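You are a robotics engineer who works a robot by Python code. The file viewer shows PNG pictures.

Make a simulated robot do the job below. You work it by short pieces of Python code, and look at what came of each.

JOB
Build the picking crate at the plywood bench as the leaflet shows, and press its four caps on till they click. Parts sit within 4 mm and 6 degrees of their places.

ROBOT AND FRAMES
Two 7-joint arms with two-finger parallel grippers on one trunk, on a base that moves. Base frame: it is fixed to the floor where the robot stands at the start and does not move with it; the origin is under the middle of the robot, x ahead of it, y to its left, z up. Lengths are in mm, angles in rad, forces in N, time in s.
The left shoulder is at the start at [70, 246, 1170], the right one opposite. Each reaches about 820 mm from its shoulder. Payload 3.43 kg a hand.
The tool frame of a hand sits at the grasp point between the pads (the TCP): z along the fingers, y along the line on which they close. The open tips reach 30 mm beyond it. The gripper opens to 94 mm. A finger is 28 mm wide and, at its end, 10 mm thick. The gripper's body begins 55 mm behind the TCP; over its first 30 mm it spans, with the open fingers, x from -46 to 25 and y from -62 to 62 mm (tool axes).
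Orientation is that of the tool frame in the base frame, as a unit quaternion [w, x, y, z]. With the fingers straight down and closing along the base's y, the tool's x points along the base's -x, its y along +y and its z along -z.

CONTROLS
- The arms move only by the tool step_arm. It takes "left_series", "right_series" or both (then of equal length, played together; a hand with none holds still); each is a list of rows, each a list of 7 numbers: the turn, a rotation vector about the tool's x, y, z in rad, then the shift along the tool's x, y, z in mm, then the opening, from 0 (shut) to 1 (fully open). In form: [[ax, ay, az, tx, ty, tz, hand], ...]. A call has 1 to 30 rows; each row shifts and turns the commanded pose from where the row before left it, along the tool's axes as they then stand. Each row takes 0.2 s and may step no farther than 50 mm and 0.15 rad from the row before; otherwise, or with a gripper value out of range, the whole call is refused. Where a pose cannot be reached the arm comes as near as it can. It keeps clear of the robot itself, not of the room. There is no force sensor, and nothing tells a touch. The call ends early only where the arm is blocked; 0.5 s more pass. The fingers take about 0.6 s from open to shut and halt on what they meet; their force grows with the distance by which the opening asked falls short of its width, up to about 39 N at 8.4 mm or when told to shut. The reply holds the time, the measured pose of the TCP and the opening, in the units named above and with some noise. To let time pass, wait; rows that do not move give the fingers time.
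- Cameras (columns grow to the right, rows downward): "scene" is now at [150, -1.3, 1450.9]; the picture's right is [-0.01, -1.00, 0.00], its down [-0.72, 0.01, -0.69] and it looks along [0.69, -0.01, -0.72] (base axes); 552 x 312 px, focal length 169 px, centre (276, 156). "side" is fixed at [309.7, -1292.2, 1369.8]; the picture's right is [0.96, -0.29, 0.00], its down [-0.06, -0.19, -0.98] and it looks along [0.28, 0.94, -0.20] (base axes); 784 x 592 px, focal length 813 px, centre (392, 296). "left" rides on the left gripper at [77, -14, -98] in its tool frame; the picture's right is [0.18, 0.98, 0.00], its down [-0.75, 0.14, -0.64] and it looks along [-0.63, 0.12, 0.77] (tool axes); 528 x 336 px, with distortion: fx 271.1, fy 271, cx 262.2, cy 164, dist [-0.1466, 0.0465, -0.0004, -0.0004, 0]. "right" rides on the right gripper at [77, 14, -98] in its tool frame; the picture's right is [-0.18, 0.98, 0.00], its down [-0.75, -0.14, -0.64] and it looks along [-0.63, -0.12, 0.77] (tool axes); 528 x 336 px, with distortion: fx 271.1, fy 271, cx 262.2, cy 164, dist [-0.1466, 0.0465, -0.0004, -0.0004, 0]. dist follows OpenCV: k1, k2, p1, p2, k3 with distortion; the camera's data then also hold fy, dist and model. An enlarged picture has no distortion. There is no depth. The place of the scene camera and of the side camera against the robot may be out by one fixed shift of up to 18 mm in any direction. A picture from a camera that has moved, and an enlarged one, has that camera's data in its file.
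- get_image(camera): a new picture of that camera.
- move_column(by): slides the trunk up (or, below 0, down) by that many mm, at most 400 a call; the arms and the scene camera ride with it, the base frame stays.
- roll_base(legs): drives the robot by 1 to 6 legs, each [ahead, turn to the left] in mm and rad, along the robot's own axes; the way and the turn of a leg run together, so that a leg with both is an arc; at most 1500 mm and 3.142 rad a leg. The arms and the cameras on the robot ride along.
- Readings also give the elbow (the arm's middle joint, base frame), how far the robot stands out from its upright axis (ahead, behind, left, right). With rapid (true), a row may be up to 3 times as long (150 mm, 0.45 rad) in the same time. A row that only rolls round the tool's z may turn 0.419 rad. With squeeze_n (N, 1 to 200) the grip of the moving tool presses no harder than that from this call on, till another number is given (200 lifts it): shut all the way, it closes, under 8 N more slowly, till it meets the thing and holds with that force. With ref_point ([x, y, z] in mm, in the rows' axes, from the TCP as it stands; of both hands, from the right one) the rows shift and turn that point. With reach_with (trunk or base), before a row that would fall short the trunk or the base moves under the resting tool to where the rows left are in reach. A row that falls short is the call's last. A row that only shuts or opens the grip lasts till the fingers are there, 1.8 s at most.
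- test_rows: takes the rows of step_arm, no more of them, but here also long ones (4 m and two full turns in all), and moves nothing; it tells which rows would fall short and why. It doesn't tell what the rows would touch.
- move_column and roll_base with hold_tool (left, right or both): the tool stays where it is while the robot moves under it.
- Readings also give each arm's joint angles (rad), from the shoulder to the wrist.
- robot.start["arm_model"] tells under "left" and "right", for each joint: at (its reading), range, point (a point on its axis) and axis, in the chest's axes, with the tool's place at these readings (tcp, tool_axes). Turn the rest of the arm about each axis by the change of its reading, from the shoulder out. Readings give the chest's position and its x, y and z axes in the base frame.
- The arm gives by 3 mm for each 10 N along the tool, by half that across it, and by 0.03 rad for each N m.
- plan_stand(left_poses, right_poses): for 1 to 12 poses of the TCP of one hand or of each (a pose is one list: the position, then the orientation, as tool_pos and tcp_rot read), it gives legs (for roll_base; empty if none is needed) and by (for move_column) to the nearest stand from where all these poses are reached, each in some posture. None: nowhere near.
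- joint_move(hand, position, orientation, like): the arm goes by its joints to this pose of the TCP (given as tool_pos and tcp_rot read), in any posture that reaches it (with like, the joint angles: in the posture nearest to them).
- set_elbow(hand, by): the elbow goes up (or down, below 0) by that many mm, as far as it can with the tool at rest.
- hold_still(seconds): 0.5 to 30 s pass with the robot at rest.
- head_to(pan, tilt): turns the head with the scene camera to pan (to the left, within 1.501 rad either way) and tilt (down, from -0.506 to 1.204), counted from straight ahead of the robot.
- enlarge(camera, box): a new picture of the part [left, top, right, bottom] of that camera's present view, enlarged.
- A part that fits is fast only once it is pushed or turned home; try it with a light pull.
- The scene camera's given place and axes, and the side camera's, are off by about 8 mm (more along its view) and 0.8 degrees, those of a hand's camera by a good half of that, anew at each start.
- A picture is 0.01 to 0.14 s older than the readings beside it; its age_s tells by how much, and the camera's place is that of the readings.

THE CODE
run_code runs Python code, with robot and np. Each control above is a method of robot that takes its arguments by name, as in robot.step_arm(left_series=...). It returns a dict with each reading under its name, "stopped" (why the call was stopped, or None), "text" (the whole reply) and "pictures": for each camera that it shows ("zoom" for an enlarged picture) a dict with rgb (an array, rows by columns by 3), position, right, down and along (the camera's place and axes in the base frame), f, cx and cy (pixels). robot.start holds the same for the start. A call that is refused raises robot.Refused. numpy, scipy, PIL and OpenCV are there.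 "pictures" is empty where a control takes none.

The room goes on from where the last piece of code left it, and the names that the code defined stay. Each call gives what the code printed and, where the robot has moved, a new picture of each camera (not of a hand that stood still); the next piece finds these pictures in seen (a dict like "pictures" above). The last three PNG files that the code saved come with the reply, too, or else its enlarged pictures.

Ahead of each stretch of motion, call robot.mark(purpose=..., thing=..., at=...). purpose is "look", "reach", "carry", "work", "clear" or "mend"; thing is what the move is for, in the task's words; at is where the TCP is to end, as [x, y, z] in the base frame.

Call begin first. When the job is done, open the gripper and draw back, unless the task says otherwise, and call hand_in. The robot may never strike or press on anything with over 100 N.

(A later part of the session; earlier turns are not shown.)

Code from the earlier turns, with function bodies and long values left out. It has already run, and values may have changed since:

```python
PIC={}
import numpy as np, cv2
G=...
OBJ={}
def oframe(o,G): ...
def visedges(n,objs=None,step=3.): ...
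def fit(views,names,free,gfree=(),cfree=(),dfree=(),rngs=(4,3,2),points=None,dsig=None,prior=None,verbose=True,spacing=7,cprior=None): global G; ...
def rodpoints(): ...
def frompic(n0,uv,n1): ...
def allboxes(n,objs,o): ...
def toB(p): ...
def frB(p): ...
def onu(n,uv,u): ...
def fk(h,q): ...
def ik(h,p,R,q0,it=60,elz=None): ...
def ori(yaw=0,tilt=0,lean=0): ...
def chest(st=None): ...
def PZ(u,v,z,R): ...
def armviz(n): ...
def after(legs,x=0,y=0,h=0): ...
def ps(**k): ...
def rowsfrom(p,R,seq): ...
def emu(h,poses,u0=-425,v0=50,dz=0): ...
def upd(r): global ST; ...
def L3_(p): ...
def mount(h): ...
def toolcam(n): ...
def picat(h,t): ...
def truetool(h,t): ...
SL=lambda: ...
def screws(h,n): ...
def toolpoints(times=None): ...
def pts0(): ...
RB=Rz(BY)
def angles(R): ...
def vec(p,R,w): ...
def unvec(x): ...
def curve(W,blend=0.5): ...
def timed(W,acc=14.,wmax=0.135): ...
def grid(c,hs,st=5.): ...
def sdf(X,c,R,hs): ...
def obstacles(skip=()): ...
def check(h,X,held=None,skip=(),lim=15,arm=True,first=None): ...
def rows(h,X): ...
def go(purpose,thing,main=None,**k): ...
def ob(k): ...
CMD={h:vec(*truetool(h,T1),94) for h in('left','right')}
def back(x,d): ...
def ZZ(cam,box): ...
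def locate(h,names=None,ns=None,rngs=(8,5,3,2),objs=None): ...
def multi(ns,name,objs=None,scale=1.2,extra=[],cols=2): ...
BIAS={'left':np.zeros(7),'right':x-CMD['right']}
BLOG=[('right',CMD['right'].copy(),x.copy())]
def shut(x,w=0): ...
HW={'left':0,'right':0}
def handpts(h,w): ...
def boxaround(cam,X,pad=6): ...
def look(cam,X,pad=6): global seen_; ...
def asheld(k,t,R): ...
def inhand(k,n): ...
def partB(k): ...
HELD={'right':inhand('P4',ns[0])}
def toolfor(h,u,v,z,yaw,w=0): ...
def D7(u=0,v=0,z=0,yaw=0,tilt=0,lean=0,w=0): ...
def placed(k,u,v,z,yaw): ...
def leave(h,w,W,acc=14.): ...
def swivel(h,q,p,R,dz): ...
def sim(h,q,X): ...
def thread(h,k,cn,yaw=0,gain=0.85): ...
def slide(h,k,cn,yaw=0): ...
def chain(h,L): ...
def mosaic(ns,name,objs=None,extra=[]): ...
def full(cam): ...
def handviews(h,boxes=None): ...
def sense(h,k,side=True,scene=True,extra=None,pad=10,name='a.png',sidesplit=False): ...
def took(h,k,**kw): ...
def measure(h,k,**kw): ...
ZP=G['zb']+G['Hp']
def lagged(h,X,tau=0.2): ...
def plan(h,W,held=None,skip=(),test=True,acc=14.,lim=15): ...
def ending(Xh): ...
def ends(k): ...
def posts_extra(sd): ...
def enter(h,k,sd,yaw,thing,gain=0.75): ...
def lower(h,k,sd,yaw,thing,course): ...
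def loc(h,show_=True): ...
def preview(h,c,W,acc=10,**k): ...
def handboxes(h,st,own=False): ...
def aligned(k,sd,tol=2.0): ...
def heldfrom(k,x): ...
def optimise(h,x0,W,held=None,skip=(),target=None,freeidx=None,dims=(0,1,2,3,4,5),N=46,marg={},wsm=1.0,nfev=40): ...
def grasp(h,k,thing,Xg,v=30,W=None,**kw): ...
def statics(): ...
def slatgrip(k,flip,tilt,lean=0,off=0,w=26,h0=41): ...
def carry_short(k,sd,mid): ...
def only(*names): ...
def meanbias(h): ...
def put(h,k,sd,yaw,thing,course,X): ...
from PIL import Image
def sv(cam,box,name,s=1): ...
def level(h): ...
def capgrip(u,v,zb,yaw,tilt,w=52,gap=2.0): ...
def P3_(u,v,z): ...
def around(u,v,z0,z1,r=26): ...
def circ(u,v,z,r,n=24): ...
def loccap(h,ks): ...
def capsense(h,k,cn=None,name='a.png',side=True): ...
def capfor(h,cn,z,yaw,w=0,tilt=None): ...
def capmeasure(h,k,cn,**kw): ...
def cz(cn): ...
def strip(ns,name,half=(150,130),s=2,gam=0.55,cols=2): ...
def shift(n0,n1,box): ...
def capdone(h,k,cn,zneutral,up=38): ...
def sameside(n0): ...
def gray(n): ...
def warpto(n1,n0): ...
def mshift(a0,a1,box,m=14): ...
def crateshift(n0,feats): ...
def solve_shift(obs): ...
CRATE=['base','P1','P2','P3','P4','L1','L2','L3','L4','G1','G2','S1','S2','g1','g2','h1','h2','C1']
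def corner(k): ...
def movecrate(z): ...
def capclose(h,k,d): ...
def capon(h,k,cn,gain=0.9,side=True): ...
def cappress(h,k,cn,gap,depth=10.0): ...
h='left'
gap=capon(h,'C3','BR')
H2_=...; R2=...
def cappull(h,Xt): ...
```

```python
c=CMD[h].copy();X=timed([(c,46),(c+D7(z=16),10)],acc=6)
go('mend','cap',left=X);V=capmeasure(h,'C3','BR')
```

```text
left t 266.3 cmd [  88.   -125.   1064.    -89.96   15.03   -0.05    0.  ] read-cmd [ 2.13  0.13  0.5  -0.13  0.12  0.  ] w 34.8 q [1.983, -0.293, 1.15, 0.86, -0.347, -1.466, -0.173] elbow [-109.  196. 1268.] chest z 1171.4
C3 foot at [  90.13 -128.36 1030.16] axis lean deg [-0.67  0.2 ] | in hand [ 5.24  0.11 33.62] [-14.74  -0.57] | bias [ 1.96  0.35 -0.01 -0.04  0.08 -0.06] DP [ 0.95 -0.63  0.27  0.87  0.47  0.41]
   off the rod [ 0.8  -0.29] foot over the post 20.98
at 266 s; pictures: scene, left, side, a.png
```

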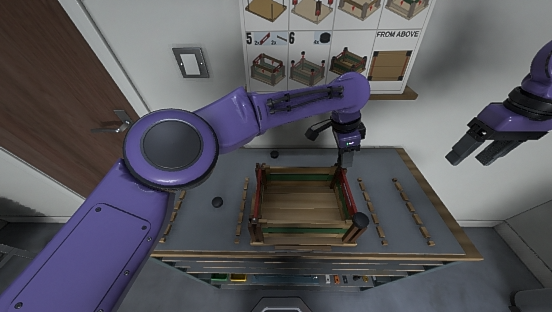

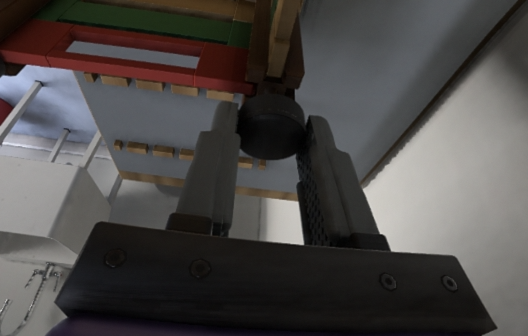

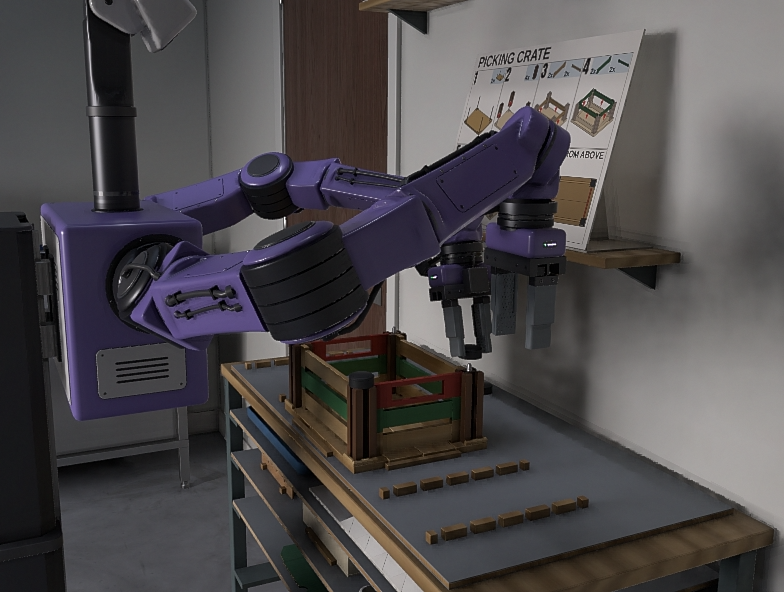

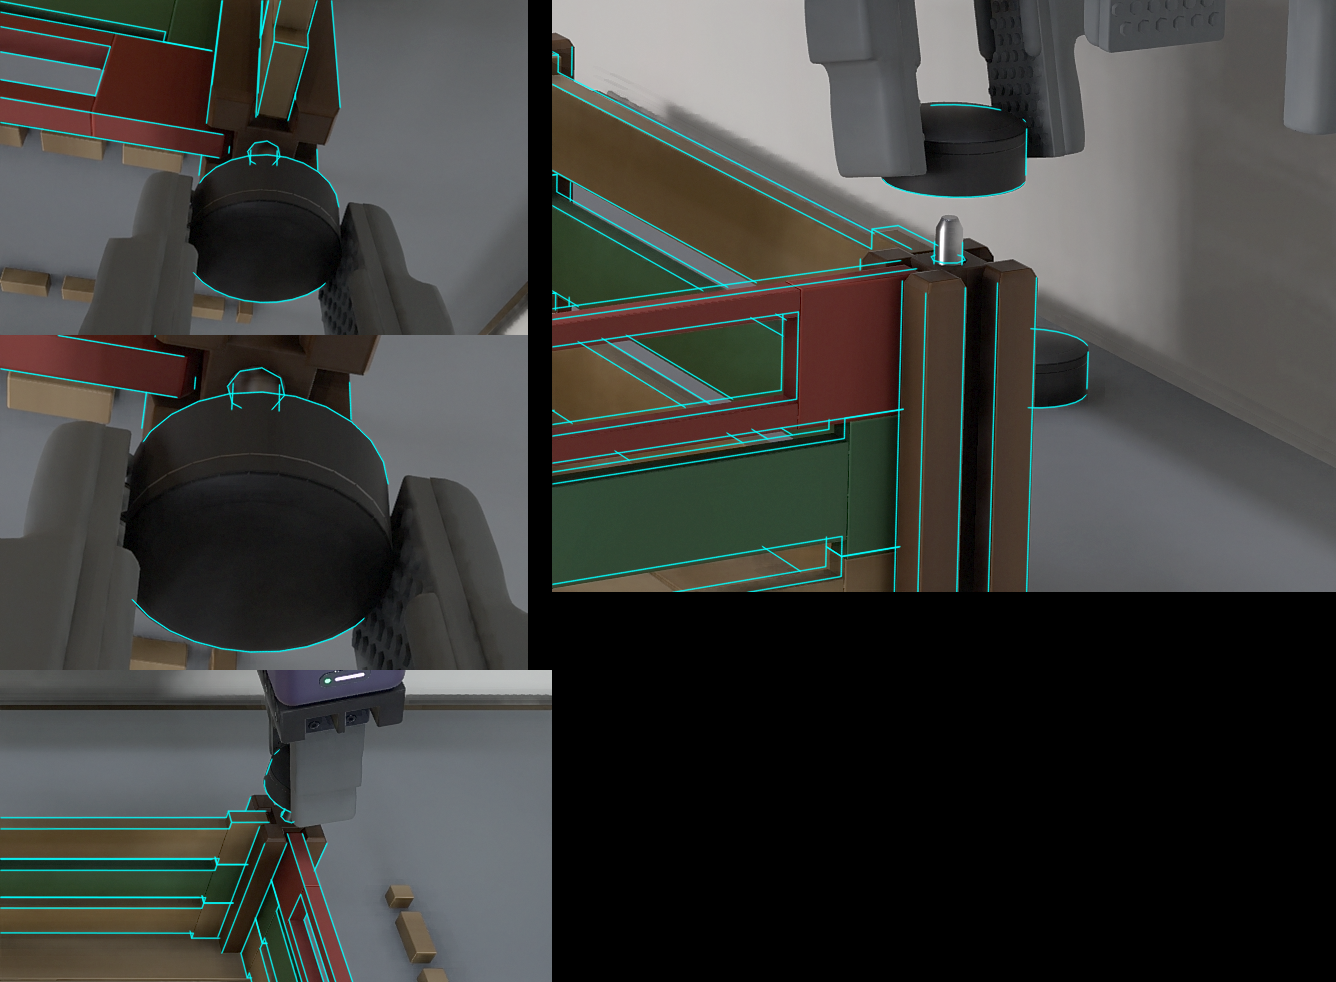

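```python
def capon(h,k,cn,gain=0.8,side=True,to=-0.6,purpose='work'):
    e=toB(oframe(OBJ[k],G)[0]);d=corner(cn)[:2]-e[:2];c0=CMD[h].copy();Xt=c0+D7(u=gain*d[0],v=gain*d[1],z=ZP+to-e[2])
    X=np.array([np.r_[Xt[:2],c0[2]+(Xt[2]-c0[2])*f,Xt[3:]] for f in(.1,.3,.55,.8,1)])
    go(purpose,'cap',**{h:X});capmeasure(h,k,cn,side=side);del BLOG[-1];e=toB(oframe(OBJ[k],G)[0]);return e[2]-ZP
gap=capon(h,'C3','BR',0.5,purpose='mend')
R2.append(cz('BR'));print('against the first stop',mshift(gray(R2[0]),gray(R2[-1]),(390,215,480,315)),'against home',mshift(gray(R2[1]),gray(R2[-1]),(390,215,480,315)))
if gap<3.5:
    cN=cappress(h,'C3','BR',0.0,11);R2.append(cz('BR'));H2_.append(ZZ(h,[170,20,370,150]));strip([R2[1],R2[-2],R2[-1]],'b.png',cols=3,half=(120,120))
    print('cap against home',mshift(gray(R2[1]),gray(R2[-1]),(390,215,480,315)),'post',mshift(gray(R2[1]),gray(R2[-1]),(250,330,480,470)));only('b.png')
```

```text
left t 267.7 cmd [  87.6  -124.85 1042.42  -89.96   15.03   -0.05    0.  ] read-cmd [ 2.42  0.61  2.78 -0.13  0.12  0.  ] w 34.8 q [1.96, -0.288, 1.124, 0.887, -0.374, -1.412, -0.19] elbow [-107.  197. 1261.] chest z 1172.2
C3 foot at [  89.81 -127.43 1010.35] axis lean deg [-0.18  0.18] | in hand [ 5.41  0.   33.33] [-14.86  -0.09] | bias [ 2.15  0.94  1.51  0.01  0.18 -0.04] DP [ 2.83 -0.19 -0.44  0.67  1.57  0.64]
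   off the rod [0.47 0.64] foot over the post 1.17
against the first stop [ 1.77 -0.42  0.99] against home [ 1.12 -4.57  0.99]
left t 268.8 cmd [  87.61 -126.23 1031.42  -89.96   15.03   -0.05    0.  ] read-cmd [ 1.65  2.3  11.78  0.02  0.4  -0.21] w 34.8 q [1.955, -0.293, 1.121, 0.881, -0.375, -1.401, -0.195] elbow [-103.  198. 1262.] chest z 1171.3
cap against home [0.57 0.19 1.  ] post [0.33 0.26 1.  ]
at 269 s; pictures: scene, left, side, b.png
```

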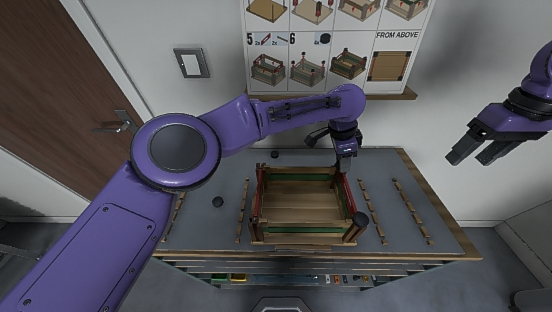

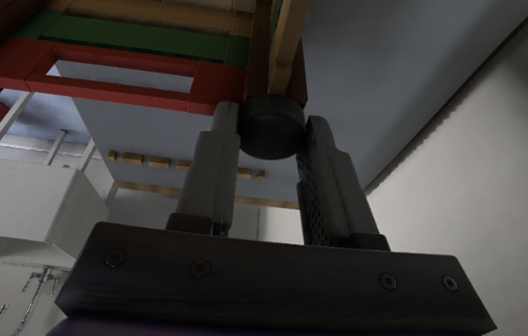

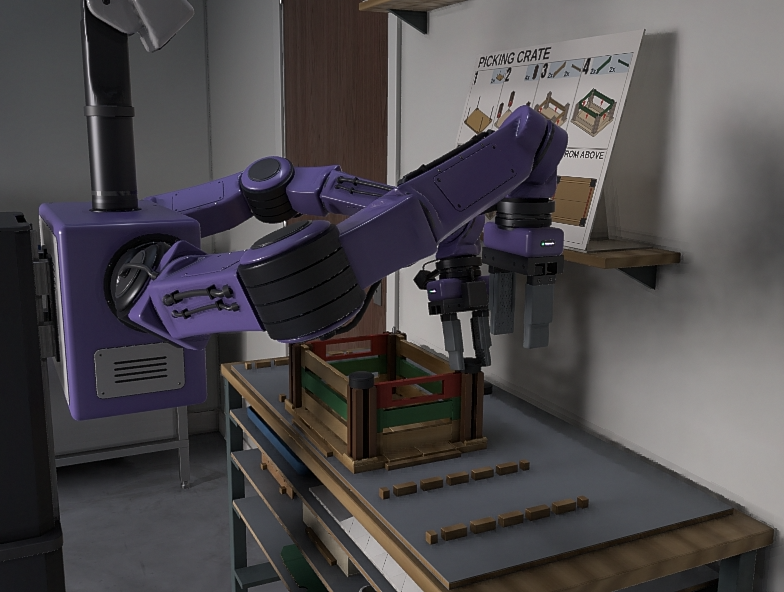

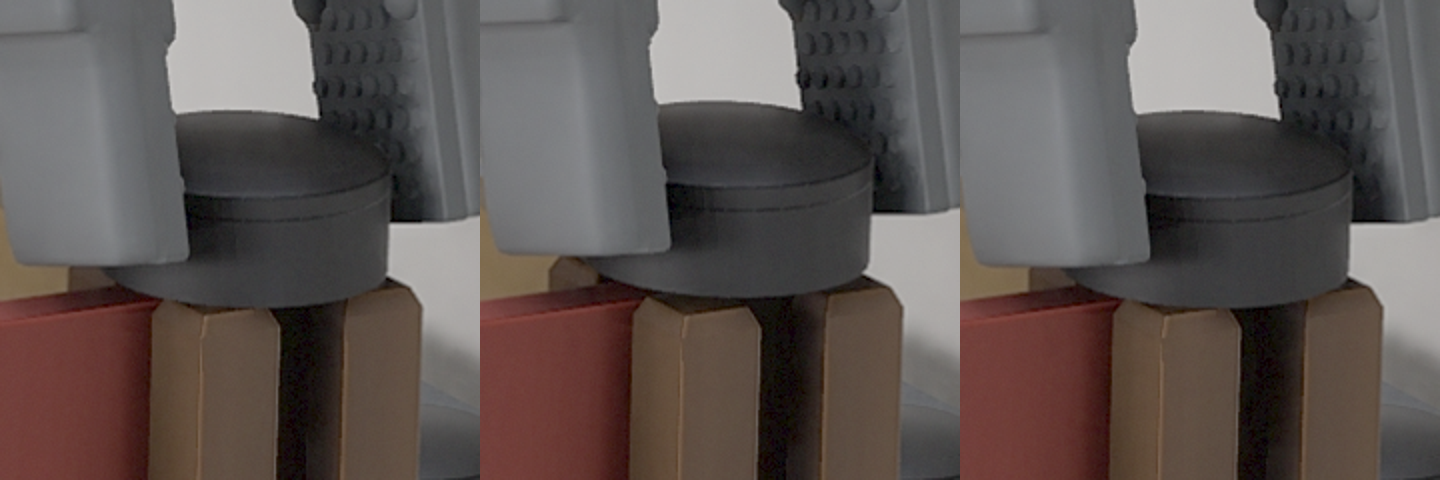

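```python
cappull(h,np.r_[87.4,-125.3,1045.0,CMD[h][3:]]);R2.append(cz('BR'));H2_.append(ZZ(h,[170,20,370,150]))
print('cap',mshift(gray(R2[-2]),gray(R2[-1]),(390,215,480,315)),'post',mshift(gray(R2[-2]),gray(R2[-1]),(250,330,480,470)))
print('hand cam crate',mshift(gray(H2_[-2]),gray(H2_[-1]),(150,20,400,150)))
strip(R2[-2:],'b.png',cols=2,half=(120,120));only('b.png')
```

```text
left t 269.9 cmd [  87.4  -125.3  1045.    -89.96   15.03   -0.05    0.  ] read-cmd [ 1.83  1.17 -1.8  -0.06  0.14 -0.15] w 34.8 q [1.965, -0.29, 1.117, 0.894, -0.37, -1.401, -0.192] elbow [-106.  198. 1264.] chest z 1170.3
cap [ 0.23 -0.    1.  ] post [-0.09 -0.02  1.  ]
hand cam crate [-0.19  0.34  1.  ]
at 270 s; pictures: scene, side, b.png
```

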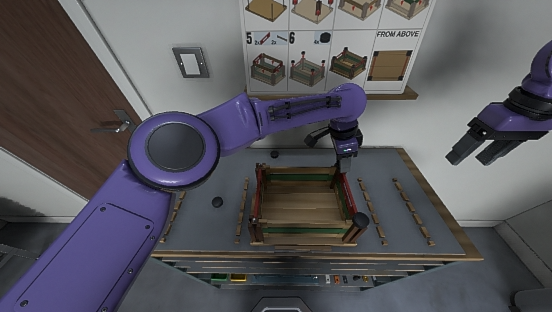

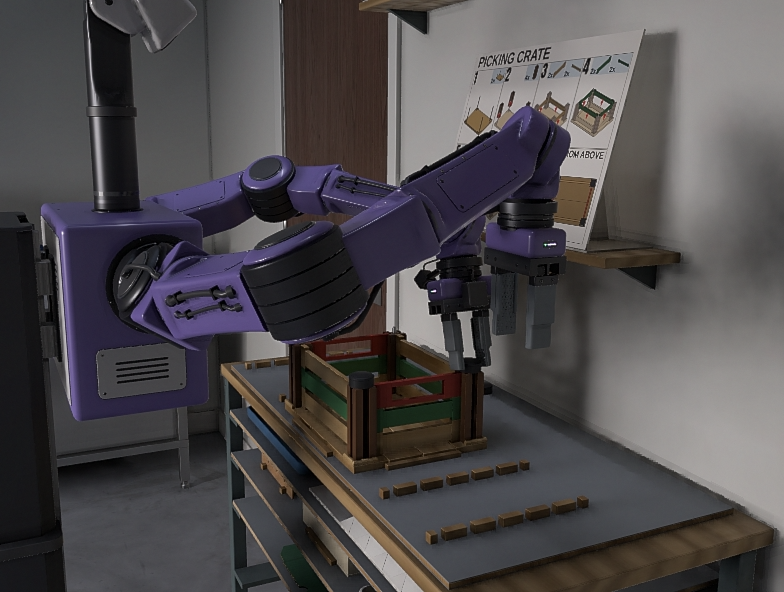

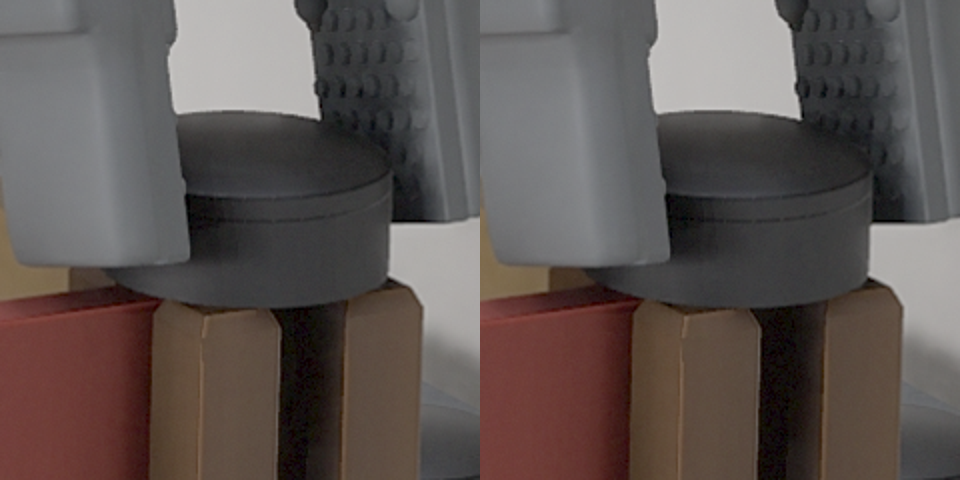

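```python
def capdone(h,k,cn,zneutral=None,up=38):
    placed(k,*corner(cn)[:2],ZP+0.1,0);c=CMD[h].copy();pre=[]
    if k not in CRATE: CRATE.append(k)
    if zneutral: c[2]=zneutral;pre=[c]
    o=shut(c,48);HW[h]=0
    X=np.vstack(pre+[o,timed([(o,46),(o+D7(z=up),30)],acc=12)]);print(check(h,X[len(pre)+1:],None,(),12,first=o));go('clear','cap',**{h:X})
capdone(h,'C3','BR',None,36)
R2.append(cz('BR'));print('cap after release',mshift(gray(R2[-2]),gray(R2[-1]),(380,295,460,320)),'post',mshift(gray(R2[-2]),gray(R2[-1]),(250,330,480,470)))
u,v,_=ob('C2');Xg,hd=capgrip(u,v,G['zt'],-90,0,w=50,gap=2.0);b=np.array([0.5,0,-1.0,-0.1,0.1,0,0]);print(Xg,hd[1])
W=[(D7(25,232,1090,-90,4,0,50),46),(Xg-b+D7(z=42),46,24),(Xg-b+D7(z=2),12)]
X=plan(h,W,acc=11,lim=26);print(X.round(0));only()
```

```text
tip-C3 4.2@0.0, tip-h1 4.5@0.0, tip-P4 6.9@0.0 | ik err 0.0 q_end [ 2.01 -0.3   1.16  0.84 -0.31 -1.5  -0.16]
left t 271.6 cmd [  87.4  -125.3  1081.    -89.96   15.03   -0.05   48.  ] read-cmd [ 1.06  1.48  0.4  -0.06  0.14 -0.15] w 47.9 q [2.007, -0.288, 1.18, 0.85, -0.335, -1.511, -0.148] elbow [-114.  196. 1272.] chest z 1169.1
cap after release [ 14.   -10.64   0.41] post [ 0.1  -0.24  0.99]
[ 21.9  278.74 920.04 -90.    -0.     0.    50.  ] [ 0.  0. 32.]
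left 17 rows: tip-mat 5.0@17.0, tip-C2 5.9@16.7, finger-C2 20.8@17.0, tip-C3 24.5@0.0, tip-rods 24.6@7.7 | ik err 0.1 q_end [ 2.14  0.83  0.74  2.   -1.   -1.27 -0.27]
   lagged, before the end: tip-rods 23.5@8.7, tip-C3 24.5@0.0
   every row is in reach
[[  86. -119. 1081.  -90.   15.   -0.   48.]
 [  83. -102. 1082.  -90.   14.   -0.   48.]
 [  79.  -75. 1082.  -90.   13.   -0.   48.]
 [  72.  -38. 1082.  -90.   12.   -0.   48.]
 [  64.    7. 1082.  -90.   11.   -0.   49.]
 [  57.   51. 1080.  -90.    9.   -0.   49.]
 [  49.   96. 1078.  -90.    8.   -0.   49.]
 [  42.  140. 1073.  -90.    7.   -0.   49.]
 [  34.  184. 1065.  -90.    5.   -0.   50.]
 [  28.  222. 1054.  -90.    4.   -0.   50.]
 [  24.  247. 1038.  -90.    2.   -0.   50.]
 [  23.  258. 1018.  -90.    2.    0.   50.]
 [  22.  270.  988.  -90.    1.    0.   50.]
 [  22.  277.  960.  -90.    0.    0.   50.]
 [  21.  279.  941.  -90.   -0.    0.   50.]
 [  21.  279.  929.  -90.   -0.    0.   50.]
 [  21.  279.  923.  -90.   -0.    0.   50.]]
at 272 s; pictures: scene, left, side, 1272_zoom.png
```

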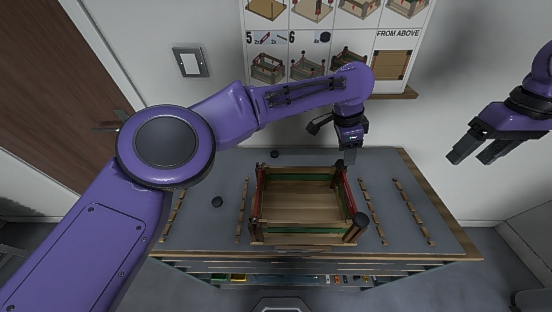

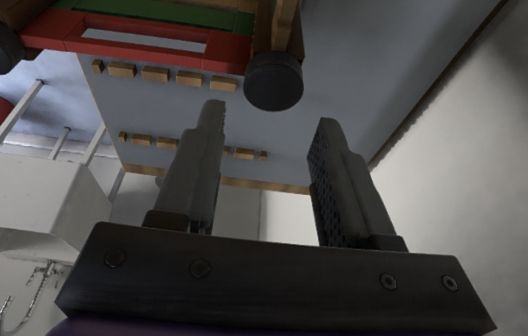

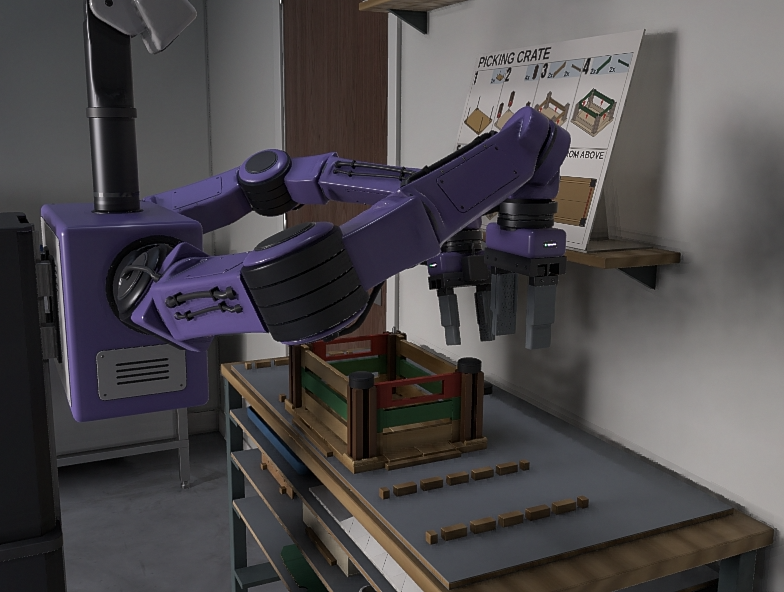

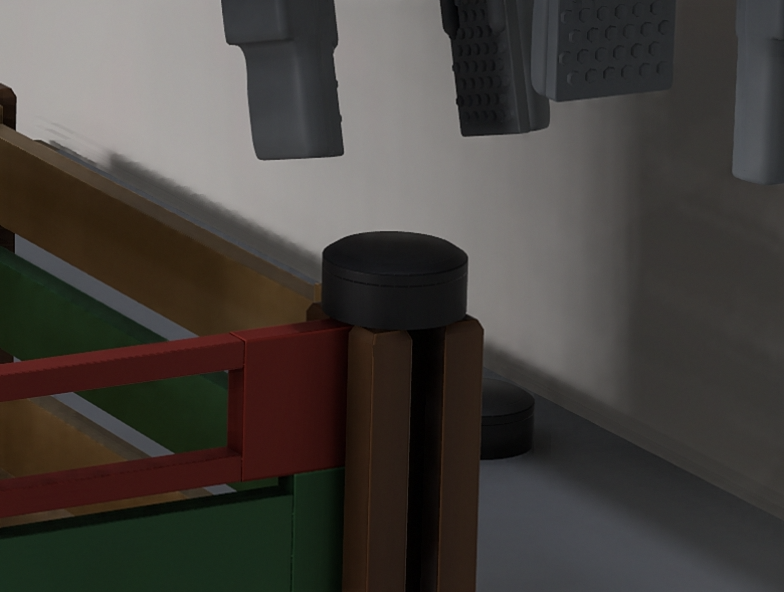

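```python
print('cap top after release',mshift(gray(R2[-2]),gray(R2[-1]),(378,222,425,245),5),'foot',mshift(gray(R2[-2]),gray(R2[-1]),(355,312,412,345),5))
go('reach','cap',left=X);x=loccap(h,['C2']);print('off',x-Xg)
d=Xg-x;d[3:]=0;d[2]-=0.4
if np.abs(d[:3]).max()<5:
    V=capclose(h,'C2',d)
    Xh=capfor(h,'FL',G['zr']+5,-90,tilt=0)-np.array([0.9,0,0.6,0,0,0,0]);print(Xh);c0=CMD[h]
    W=[(c0+D7(z=50),35,22),(D7(-25,232,Xh[2]+26,-90,0,0,0),46),(Xh+D7(z=22),46,14),(Xh,8)]
    X=plan(h,W,held=HELD[h],skip=['C2'],acc=12,lim=28);print(X.round(0))
    print(robot.test_rows(left_series=rows(h,np.vstack([X,Xh-D7(z=32)])))['text'])
```

```text
cap top after release [-0.31  0.01  1.  ] foot [-0.07 -0.17  0.93]
left t 275.6 cmd [ 21.4  278.74 923.04 -89.9   -0.1    0.    50.  ] read-cmd [ 1.95  0.13 -0.14 -0.25  0.18  0.09] w 49.9 q [2.145, 0.819, 0.737, 1.995, -0.997, -1.264, -0.283] elbow [-175.  503. 1267.] chest z 1171.2
true [ 21.68 277.76 922.08 -90.06   0.14   0.2   50.  ] bias [ 0.28 -0.98 -0.96 -0.16  0.24  0.2   0.  ] [ 0.02 -0.93 -0.3   0.53 -0.02 -0.05]
off [-0.22 -0.98  2.04 -0.06  0.14  0.2   0.  ]
left t 276.9 cmd [ 21.61 279.73 920.59 -89.9   -0.1    0.     0.  ] read-cmd [ 0.35 -0.65 -0.09 -0.25  0.25  0.17] w 34.4 q [2.14, 0.819, 0.733, 1.993, -1.002, -1.258, -0.286] elbow [-175.  502. 1264.] chest z 1171.2
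C2 foot at [ 21.09 278.77 889.2 ] axis lean deg [-0.12 -0.35] | in hand [ 0.2  -0.07 31.44] [-0.45 -0.23] | bias [-0.39 -1.1   0.05 -0.14  0.2   0.11] DP [ 0.09 -0.01 -0.05 -0.01  0.05 -0.  ]
[ -88.74  127.09 1055.37  -90.     -0.      0.      0.  ]
left 12 rows: held-mat 0.9@0.0, tip-mat 2.5@0.0, held-rods 4.4@12.0, tip-rods 14.1@12.0, held-P1 14.6@12.0, held-L3 14.8@12.0, held-h2 15.0@12.0, tip-P1 16.2@12.0, tip-h2 16.4@12.0, tip-L3 20.6@12.0 | ik err 0.1 q_end [ 2.49  0.5   1.    2.22 -0.54 -1.33  0.12]
   lagged, before the end: held-mat 0.9@0.0, tip-mat 2.5@0.0, held-rods 24.2@10.0, tip-rods 26.1@10.0
   every row is in reach
[[  22.  280.  927.  -90.   -0.    0.    0.]
 [  22.  280.  946.  -90.   -0.    0.    0.]
 [  19.  277.  975.  -90.   -0.    0.    0.]
 [   6.  264. 1008.  -90.   -0.    0.    0.]
 [ -11.  246. 1045.  -90.   -0.    0.    0.]
 [ -29.  222. 1069.  -90.   -0.    0.    0.]
 [ -49.  192. 1079.  -90.   -0.    0.    0.]
 [ -68.  161. 1079.  -90.    0.    0.    0.]
 [ -81.  139. 1078.  -90.    0.    0.    0.]
 [ -88.  129. 1072.  -90.    0.    0.    0.]
 [ -89.  127. 1061.  -90.    0.    0.    0.]
 [ -89.  127. 1055.  -90.   -0.    0.    0.]]
every row is in reach
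at 277 s; pictures: scene, left, side, a.png
```

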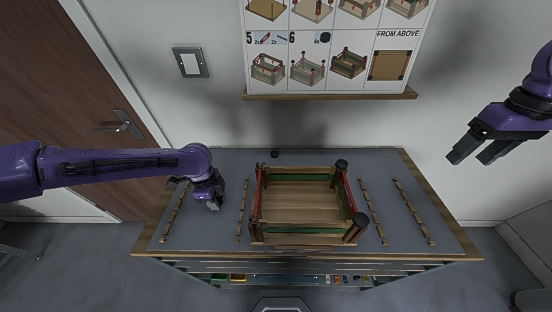

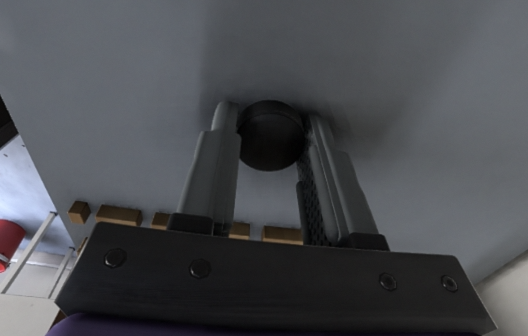

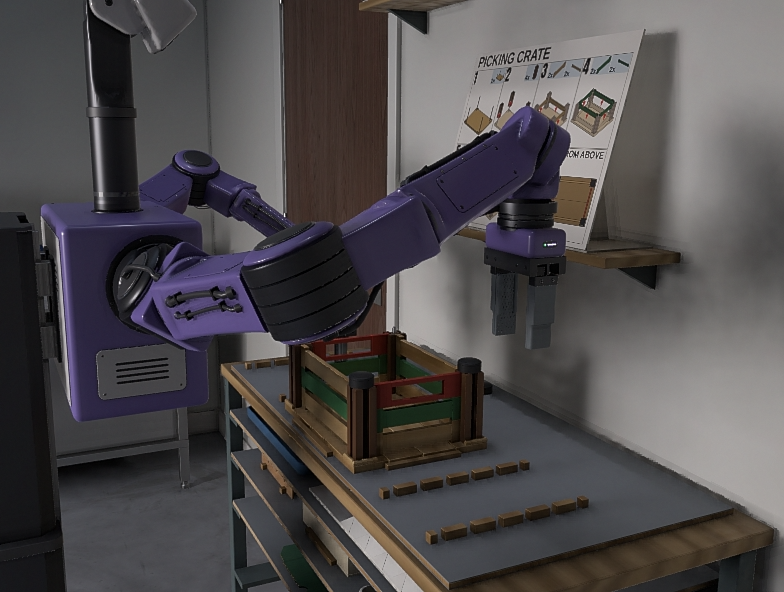

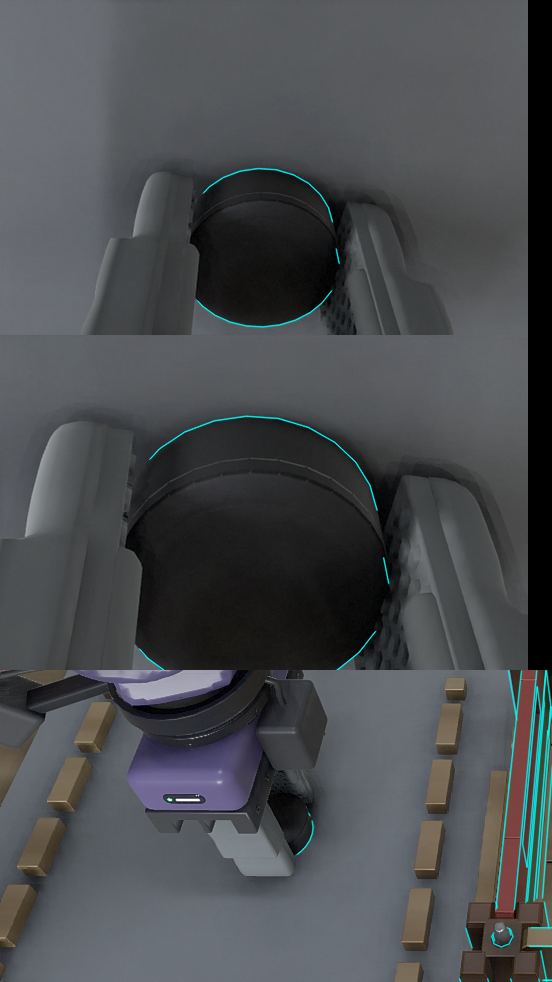

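```python
go('carry','cap',left=X);V=capmeasure('left','C2','FL',side=False)
n=cz('FL');strip([n],'b.png',cols=1)
```

```text
left t 279.8 cmd [ -88.74  127.09 1055.37  -90.     -0.      0.      0.  ] read-cmd [ 1.25 -1.17  1.83 -0.15  0.08  0.09] w 34.4 q [2.494, 0.501, 0.997, 2.215, -0.532, -1.333, 0.106] elbow [-192.  423. 1371.] chest z 1170.9
C2 foot at [ -87.74  126.13 1024.7 ] axis lean deg [-0.4  -0.59] | in hand [ 0.28 -0.07 31.33] [-0.78 -0.48] | bias [ 1.12 -1.14  0.66 -0.02  0.19  0.08] DP [ 2.23 -0.18 -0.68  0.18  1.51 -0.1 ]
   off the rod [ 0.18 -1.16] foot over the post 15.52
at 280 s; pictures: scene, left, side, a.png, b.png
```

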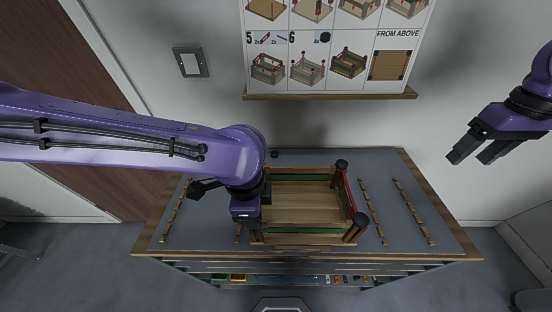

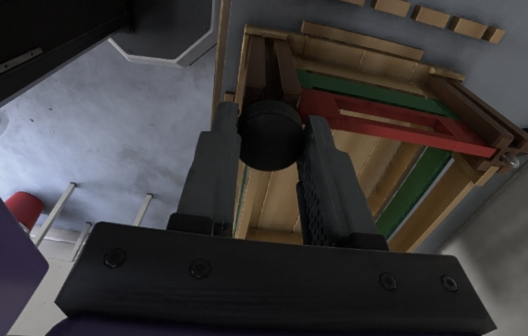

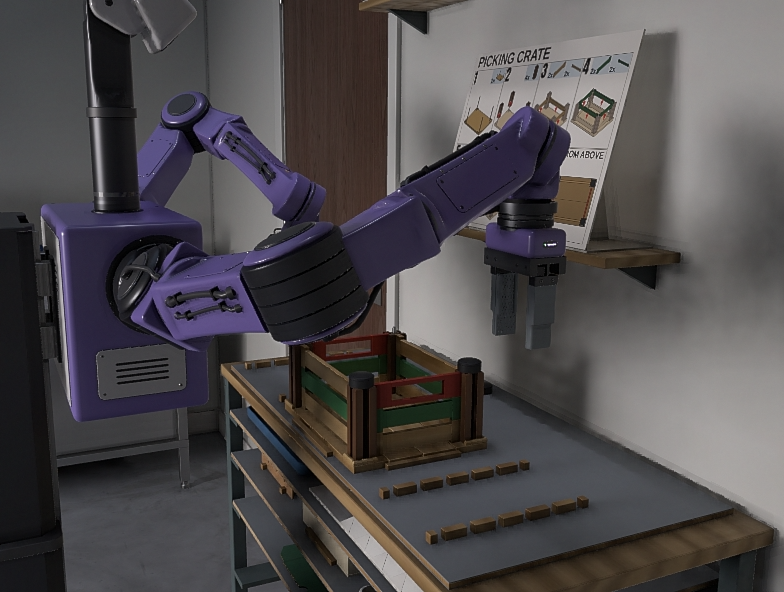

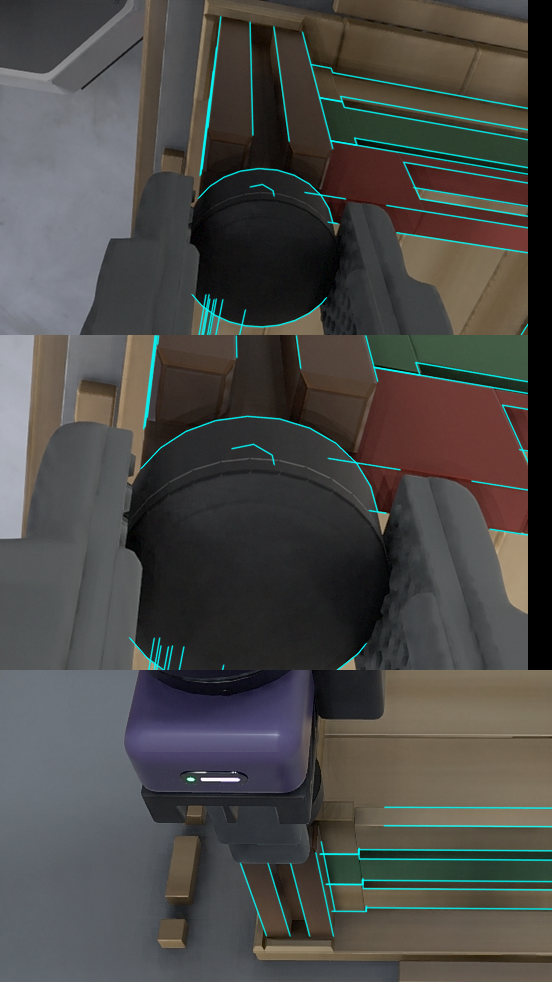

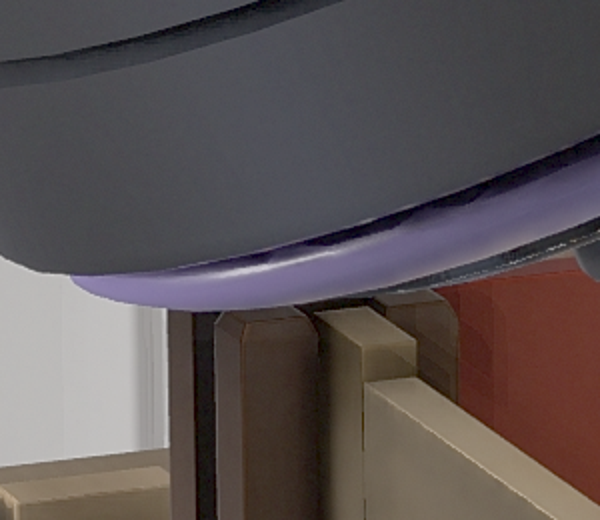

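```python
gap=capon(h,'C2','FL',0.8,side=False);xs=CMD[h]+BIAS[h]
R3=[cz('FL')];H3=[ZZ(h,[200,30,370,138])]
if gap<3.5:
    cN=cappress(h,'C2','FL',0.0,10);R3.append(cz('FL'));H3.append(ZZ(h,[200,30,370,138]))
    print('hand cam: post',mshift(gray(H3[0]),gray(H3[1]),(150,120,300,200)),'handle',mshift(gray(H3[0]),gray(H3[1]),(340,170,500,260)),'cap',mshift(gray(H3[0]),gray(H3[1]),(170,235,290,290)))
    strip(R3,'b.png',half=(120,90));Image.fromarray((255*(np.hstack([PIC[n]['rgb'] for n in H3])/255.)**.55).astype('uint8')).save('c.png')
```

```text
left t 281.2 cmd [ -88.88  128.02 1039.25  -90.      0.      0.      0.  ] read-cmd [ 0.62 -0.47  3.25 -0.15  0.09 -0.08] w 34.4 q [2.473, 0.49, 0.976, 2.229, -0.581, -1.292, 0.108] elbow [-188.  417. 1369.] chest z 1169.9
C2 foot at [ -88.05  127.16 1011.26] axis lean deg [-0.69 -0.66] | in hand [ 0.27 -0.06 31.33] [-0.85 -0.69] | bias [ 0.9  -1.03  3.34 -0.07  0.19  0.01] DP [ 2.11 -0.51 -0.62  0.33  0.94 -0.13]
   off the rod [-0.14 -0.13] foot over the post 2.08
left t 282.5 cmd [ -88.88  128.02 1029.25  -90.      0.      0.      0.  ] read-cmd [ 0.45  0.47 12.85 -0.06  0.25 -0.06] w 34.4 q [2.454, 0.497, 0.983, 2.229, -0.6, -1.295, 0.119] elbow [-184.  418. 1365.] chest z 1170.1
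hand cam: post [1.78 2.22 1.  ] handle [1.04 1.24 0.99] cap [-0.05  0.1   0.93]
at 282 s; pictures: scene, left, side, a.png, b.png, c.png
```

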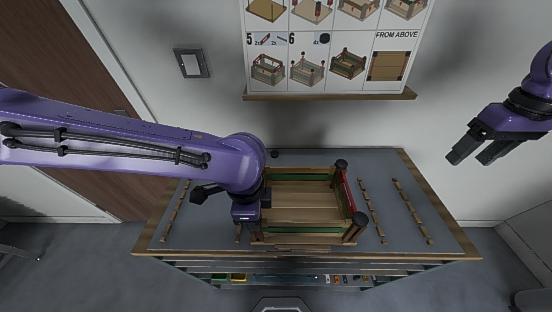

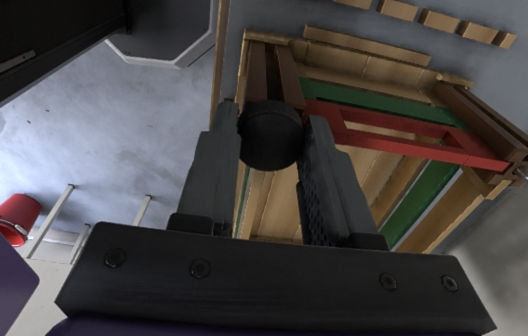

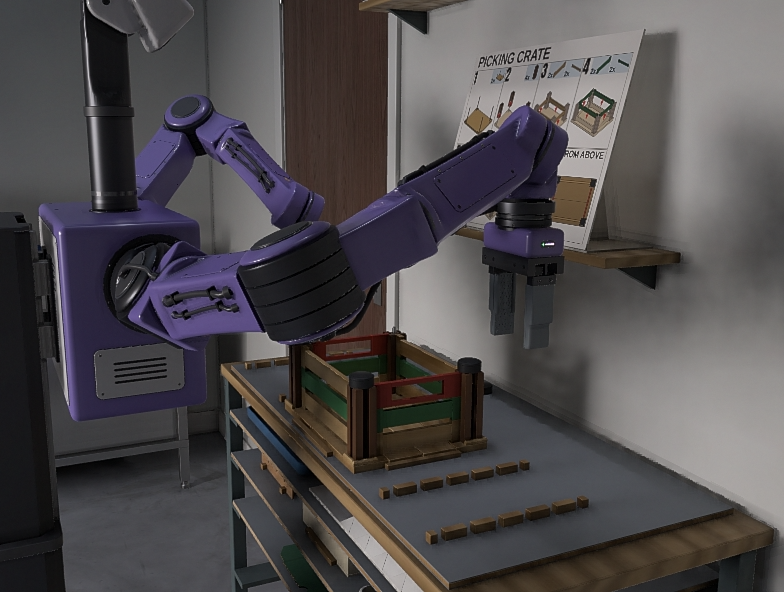

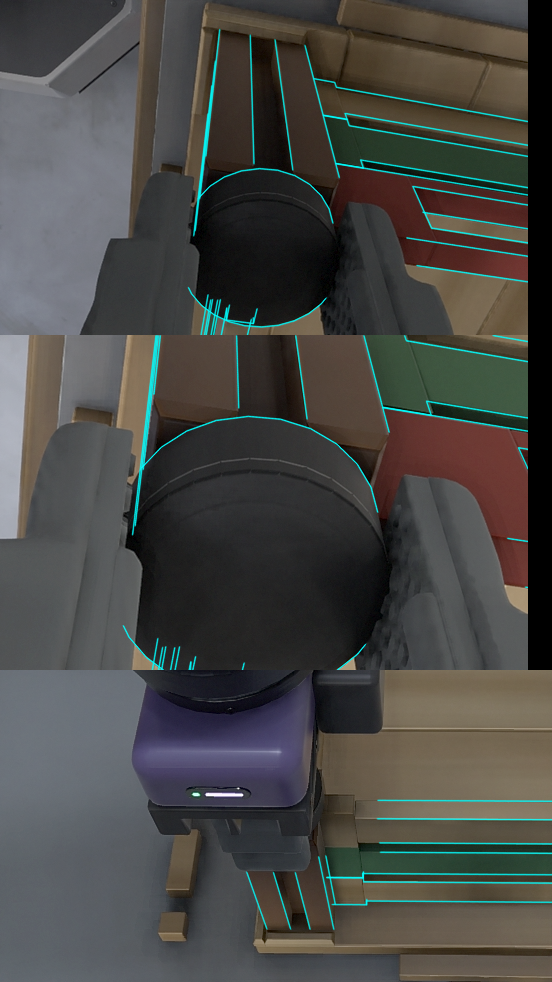

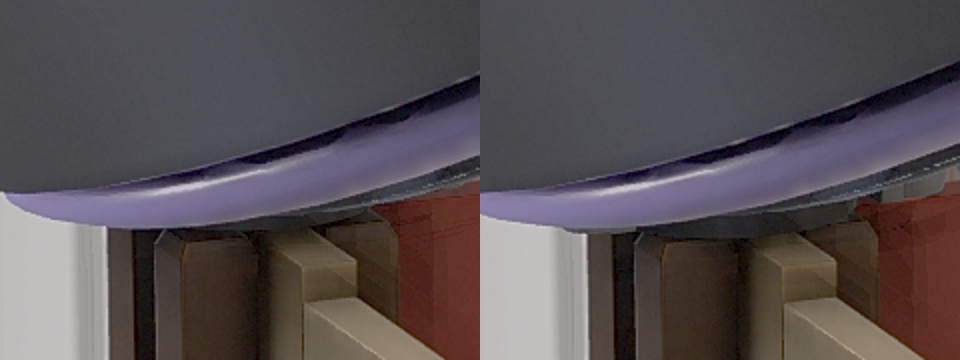

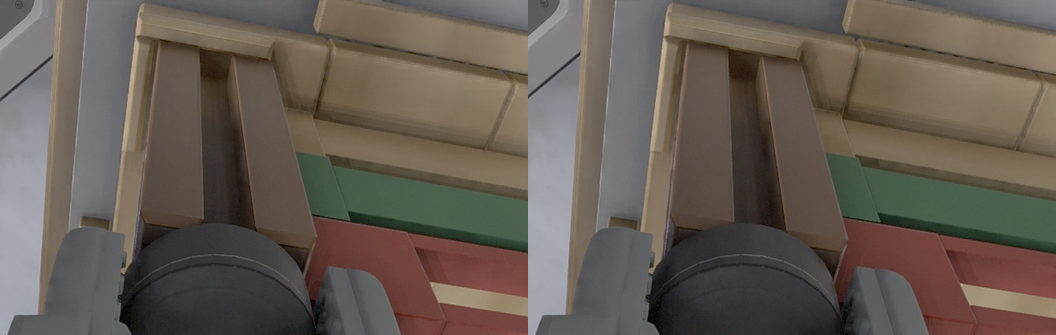

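```python
print('post top',mshift(gray(H3[0]),gray(H3[1]),(140,200,205,228),8),mshift(gray(H3[0]),gray(H3[1]),(262,215,322,240),8))
cappull(h,np.r_[-88.9,128.1,1043.8,CMD[h][3:]]);R3.append(cz('FL'));H3.append(ZZ(h,[200,30,370,138]))
print('hand cam: post top',mshift(gray(H3[1]),gray(H3[2]),(140,200,205,228),8),mshift(gray(H3[1]),gray(H3[2]),(262,215,322,240),8),'handle',mshift(gray(H3[1]),gray(H3[2]),(340,170,500,260)))
print('side post',mshift(gray(R3[1]),gray(R3[2]),(335,330,480,400)))
strip(R3,'b.png',half=(100,70),cols=3);only('b.png')
```

```text
post top [2.23 2.76 0.97] [2.75 2.15 0.98]
left t 283.6 cmd [ -88.9  128.1 1043.8  -90.     0.     0.     0. ] read-cmd [ 3.86  0.09 -2.4  -0.15  0.15  0.17] w 34.4 q [2.464, 0.499, 0.983, 2.231, -0.586, -1.3, 0.112] elbow [-184.  421. 1367.] chest z 1169.6
hand cam: post top [-0.06 -0.2   0.99] [0.22 0.09 0.98] handle [0.87 0.82 0.99]
side post [ 3.44 -3.96  0.99]
at 284 s; pictures: scene, right, side, b.png
```

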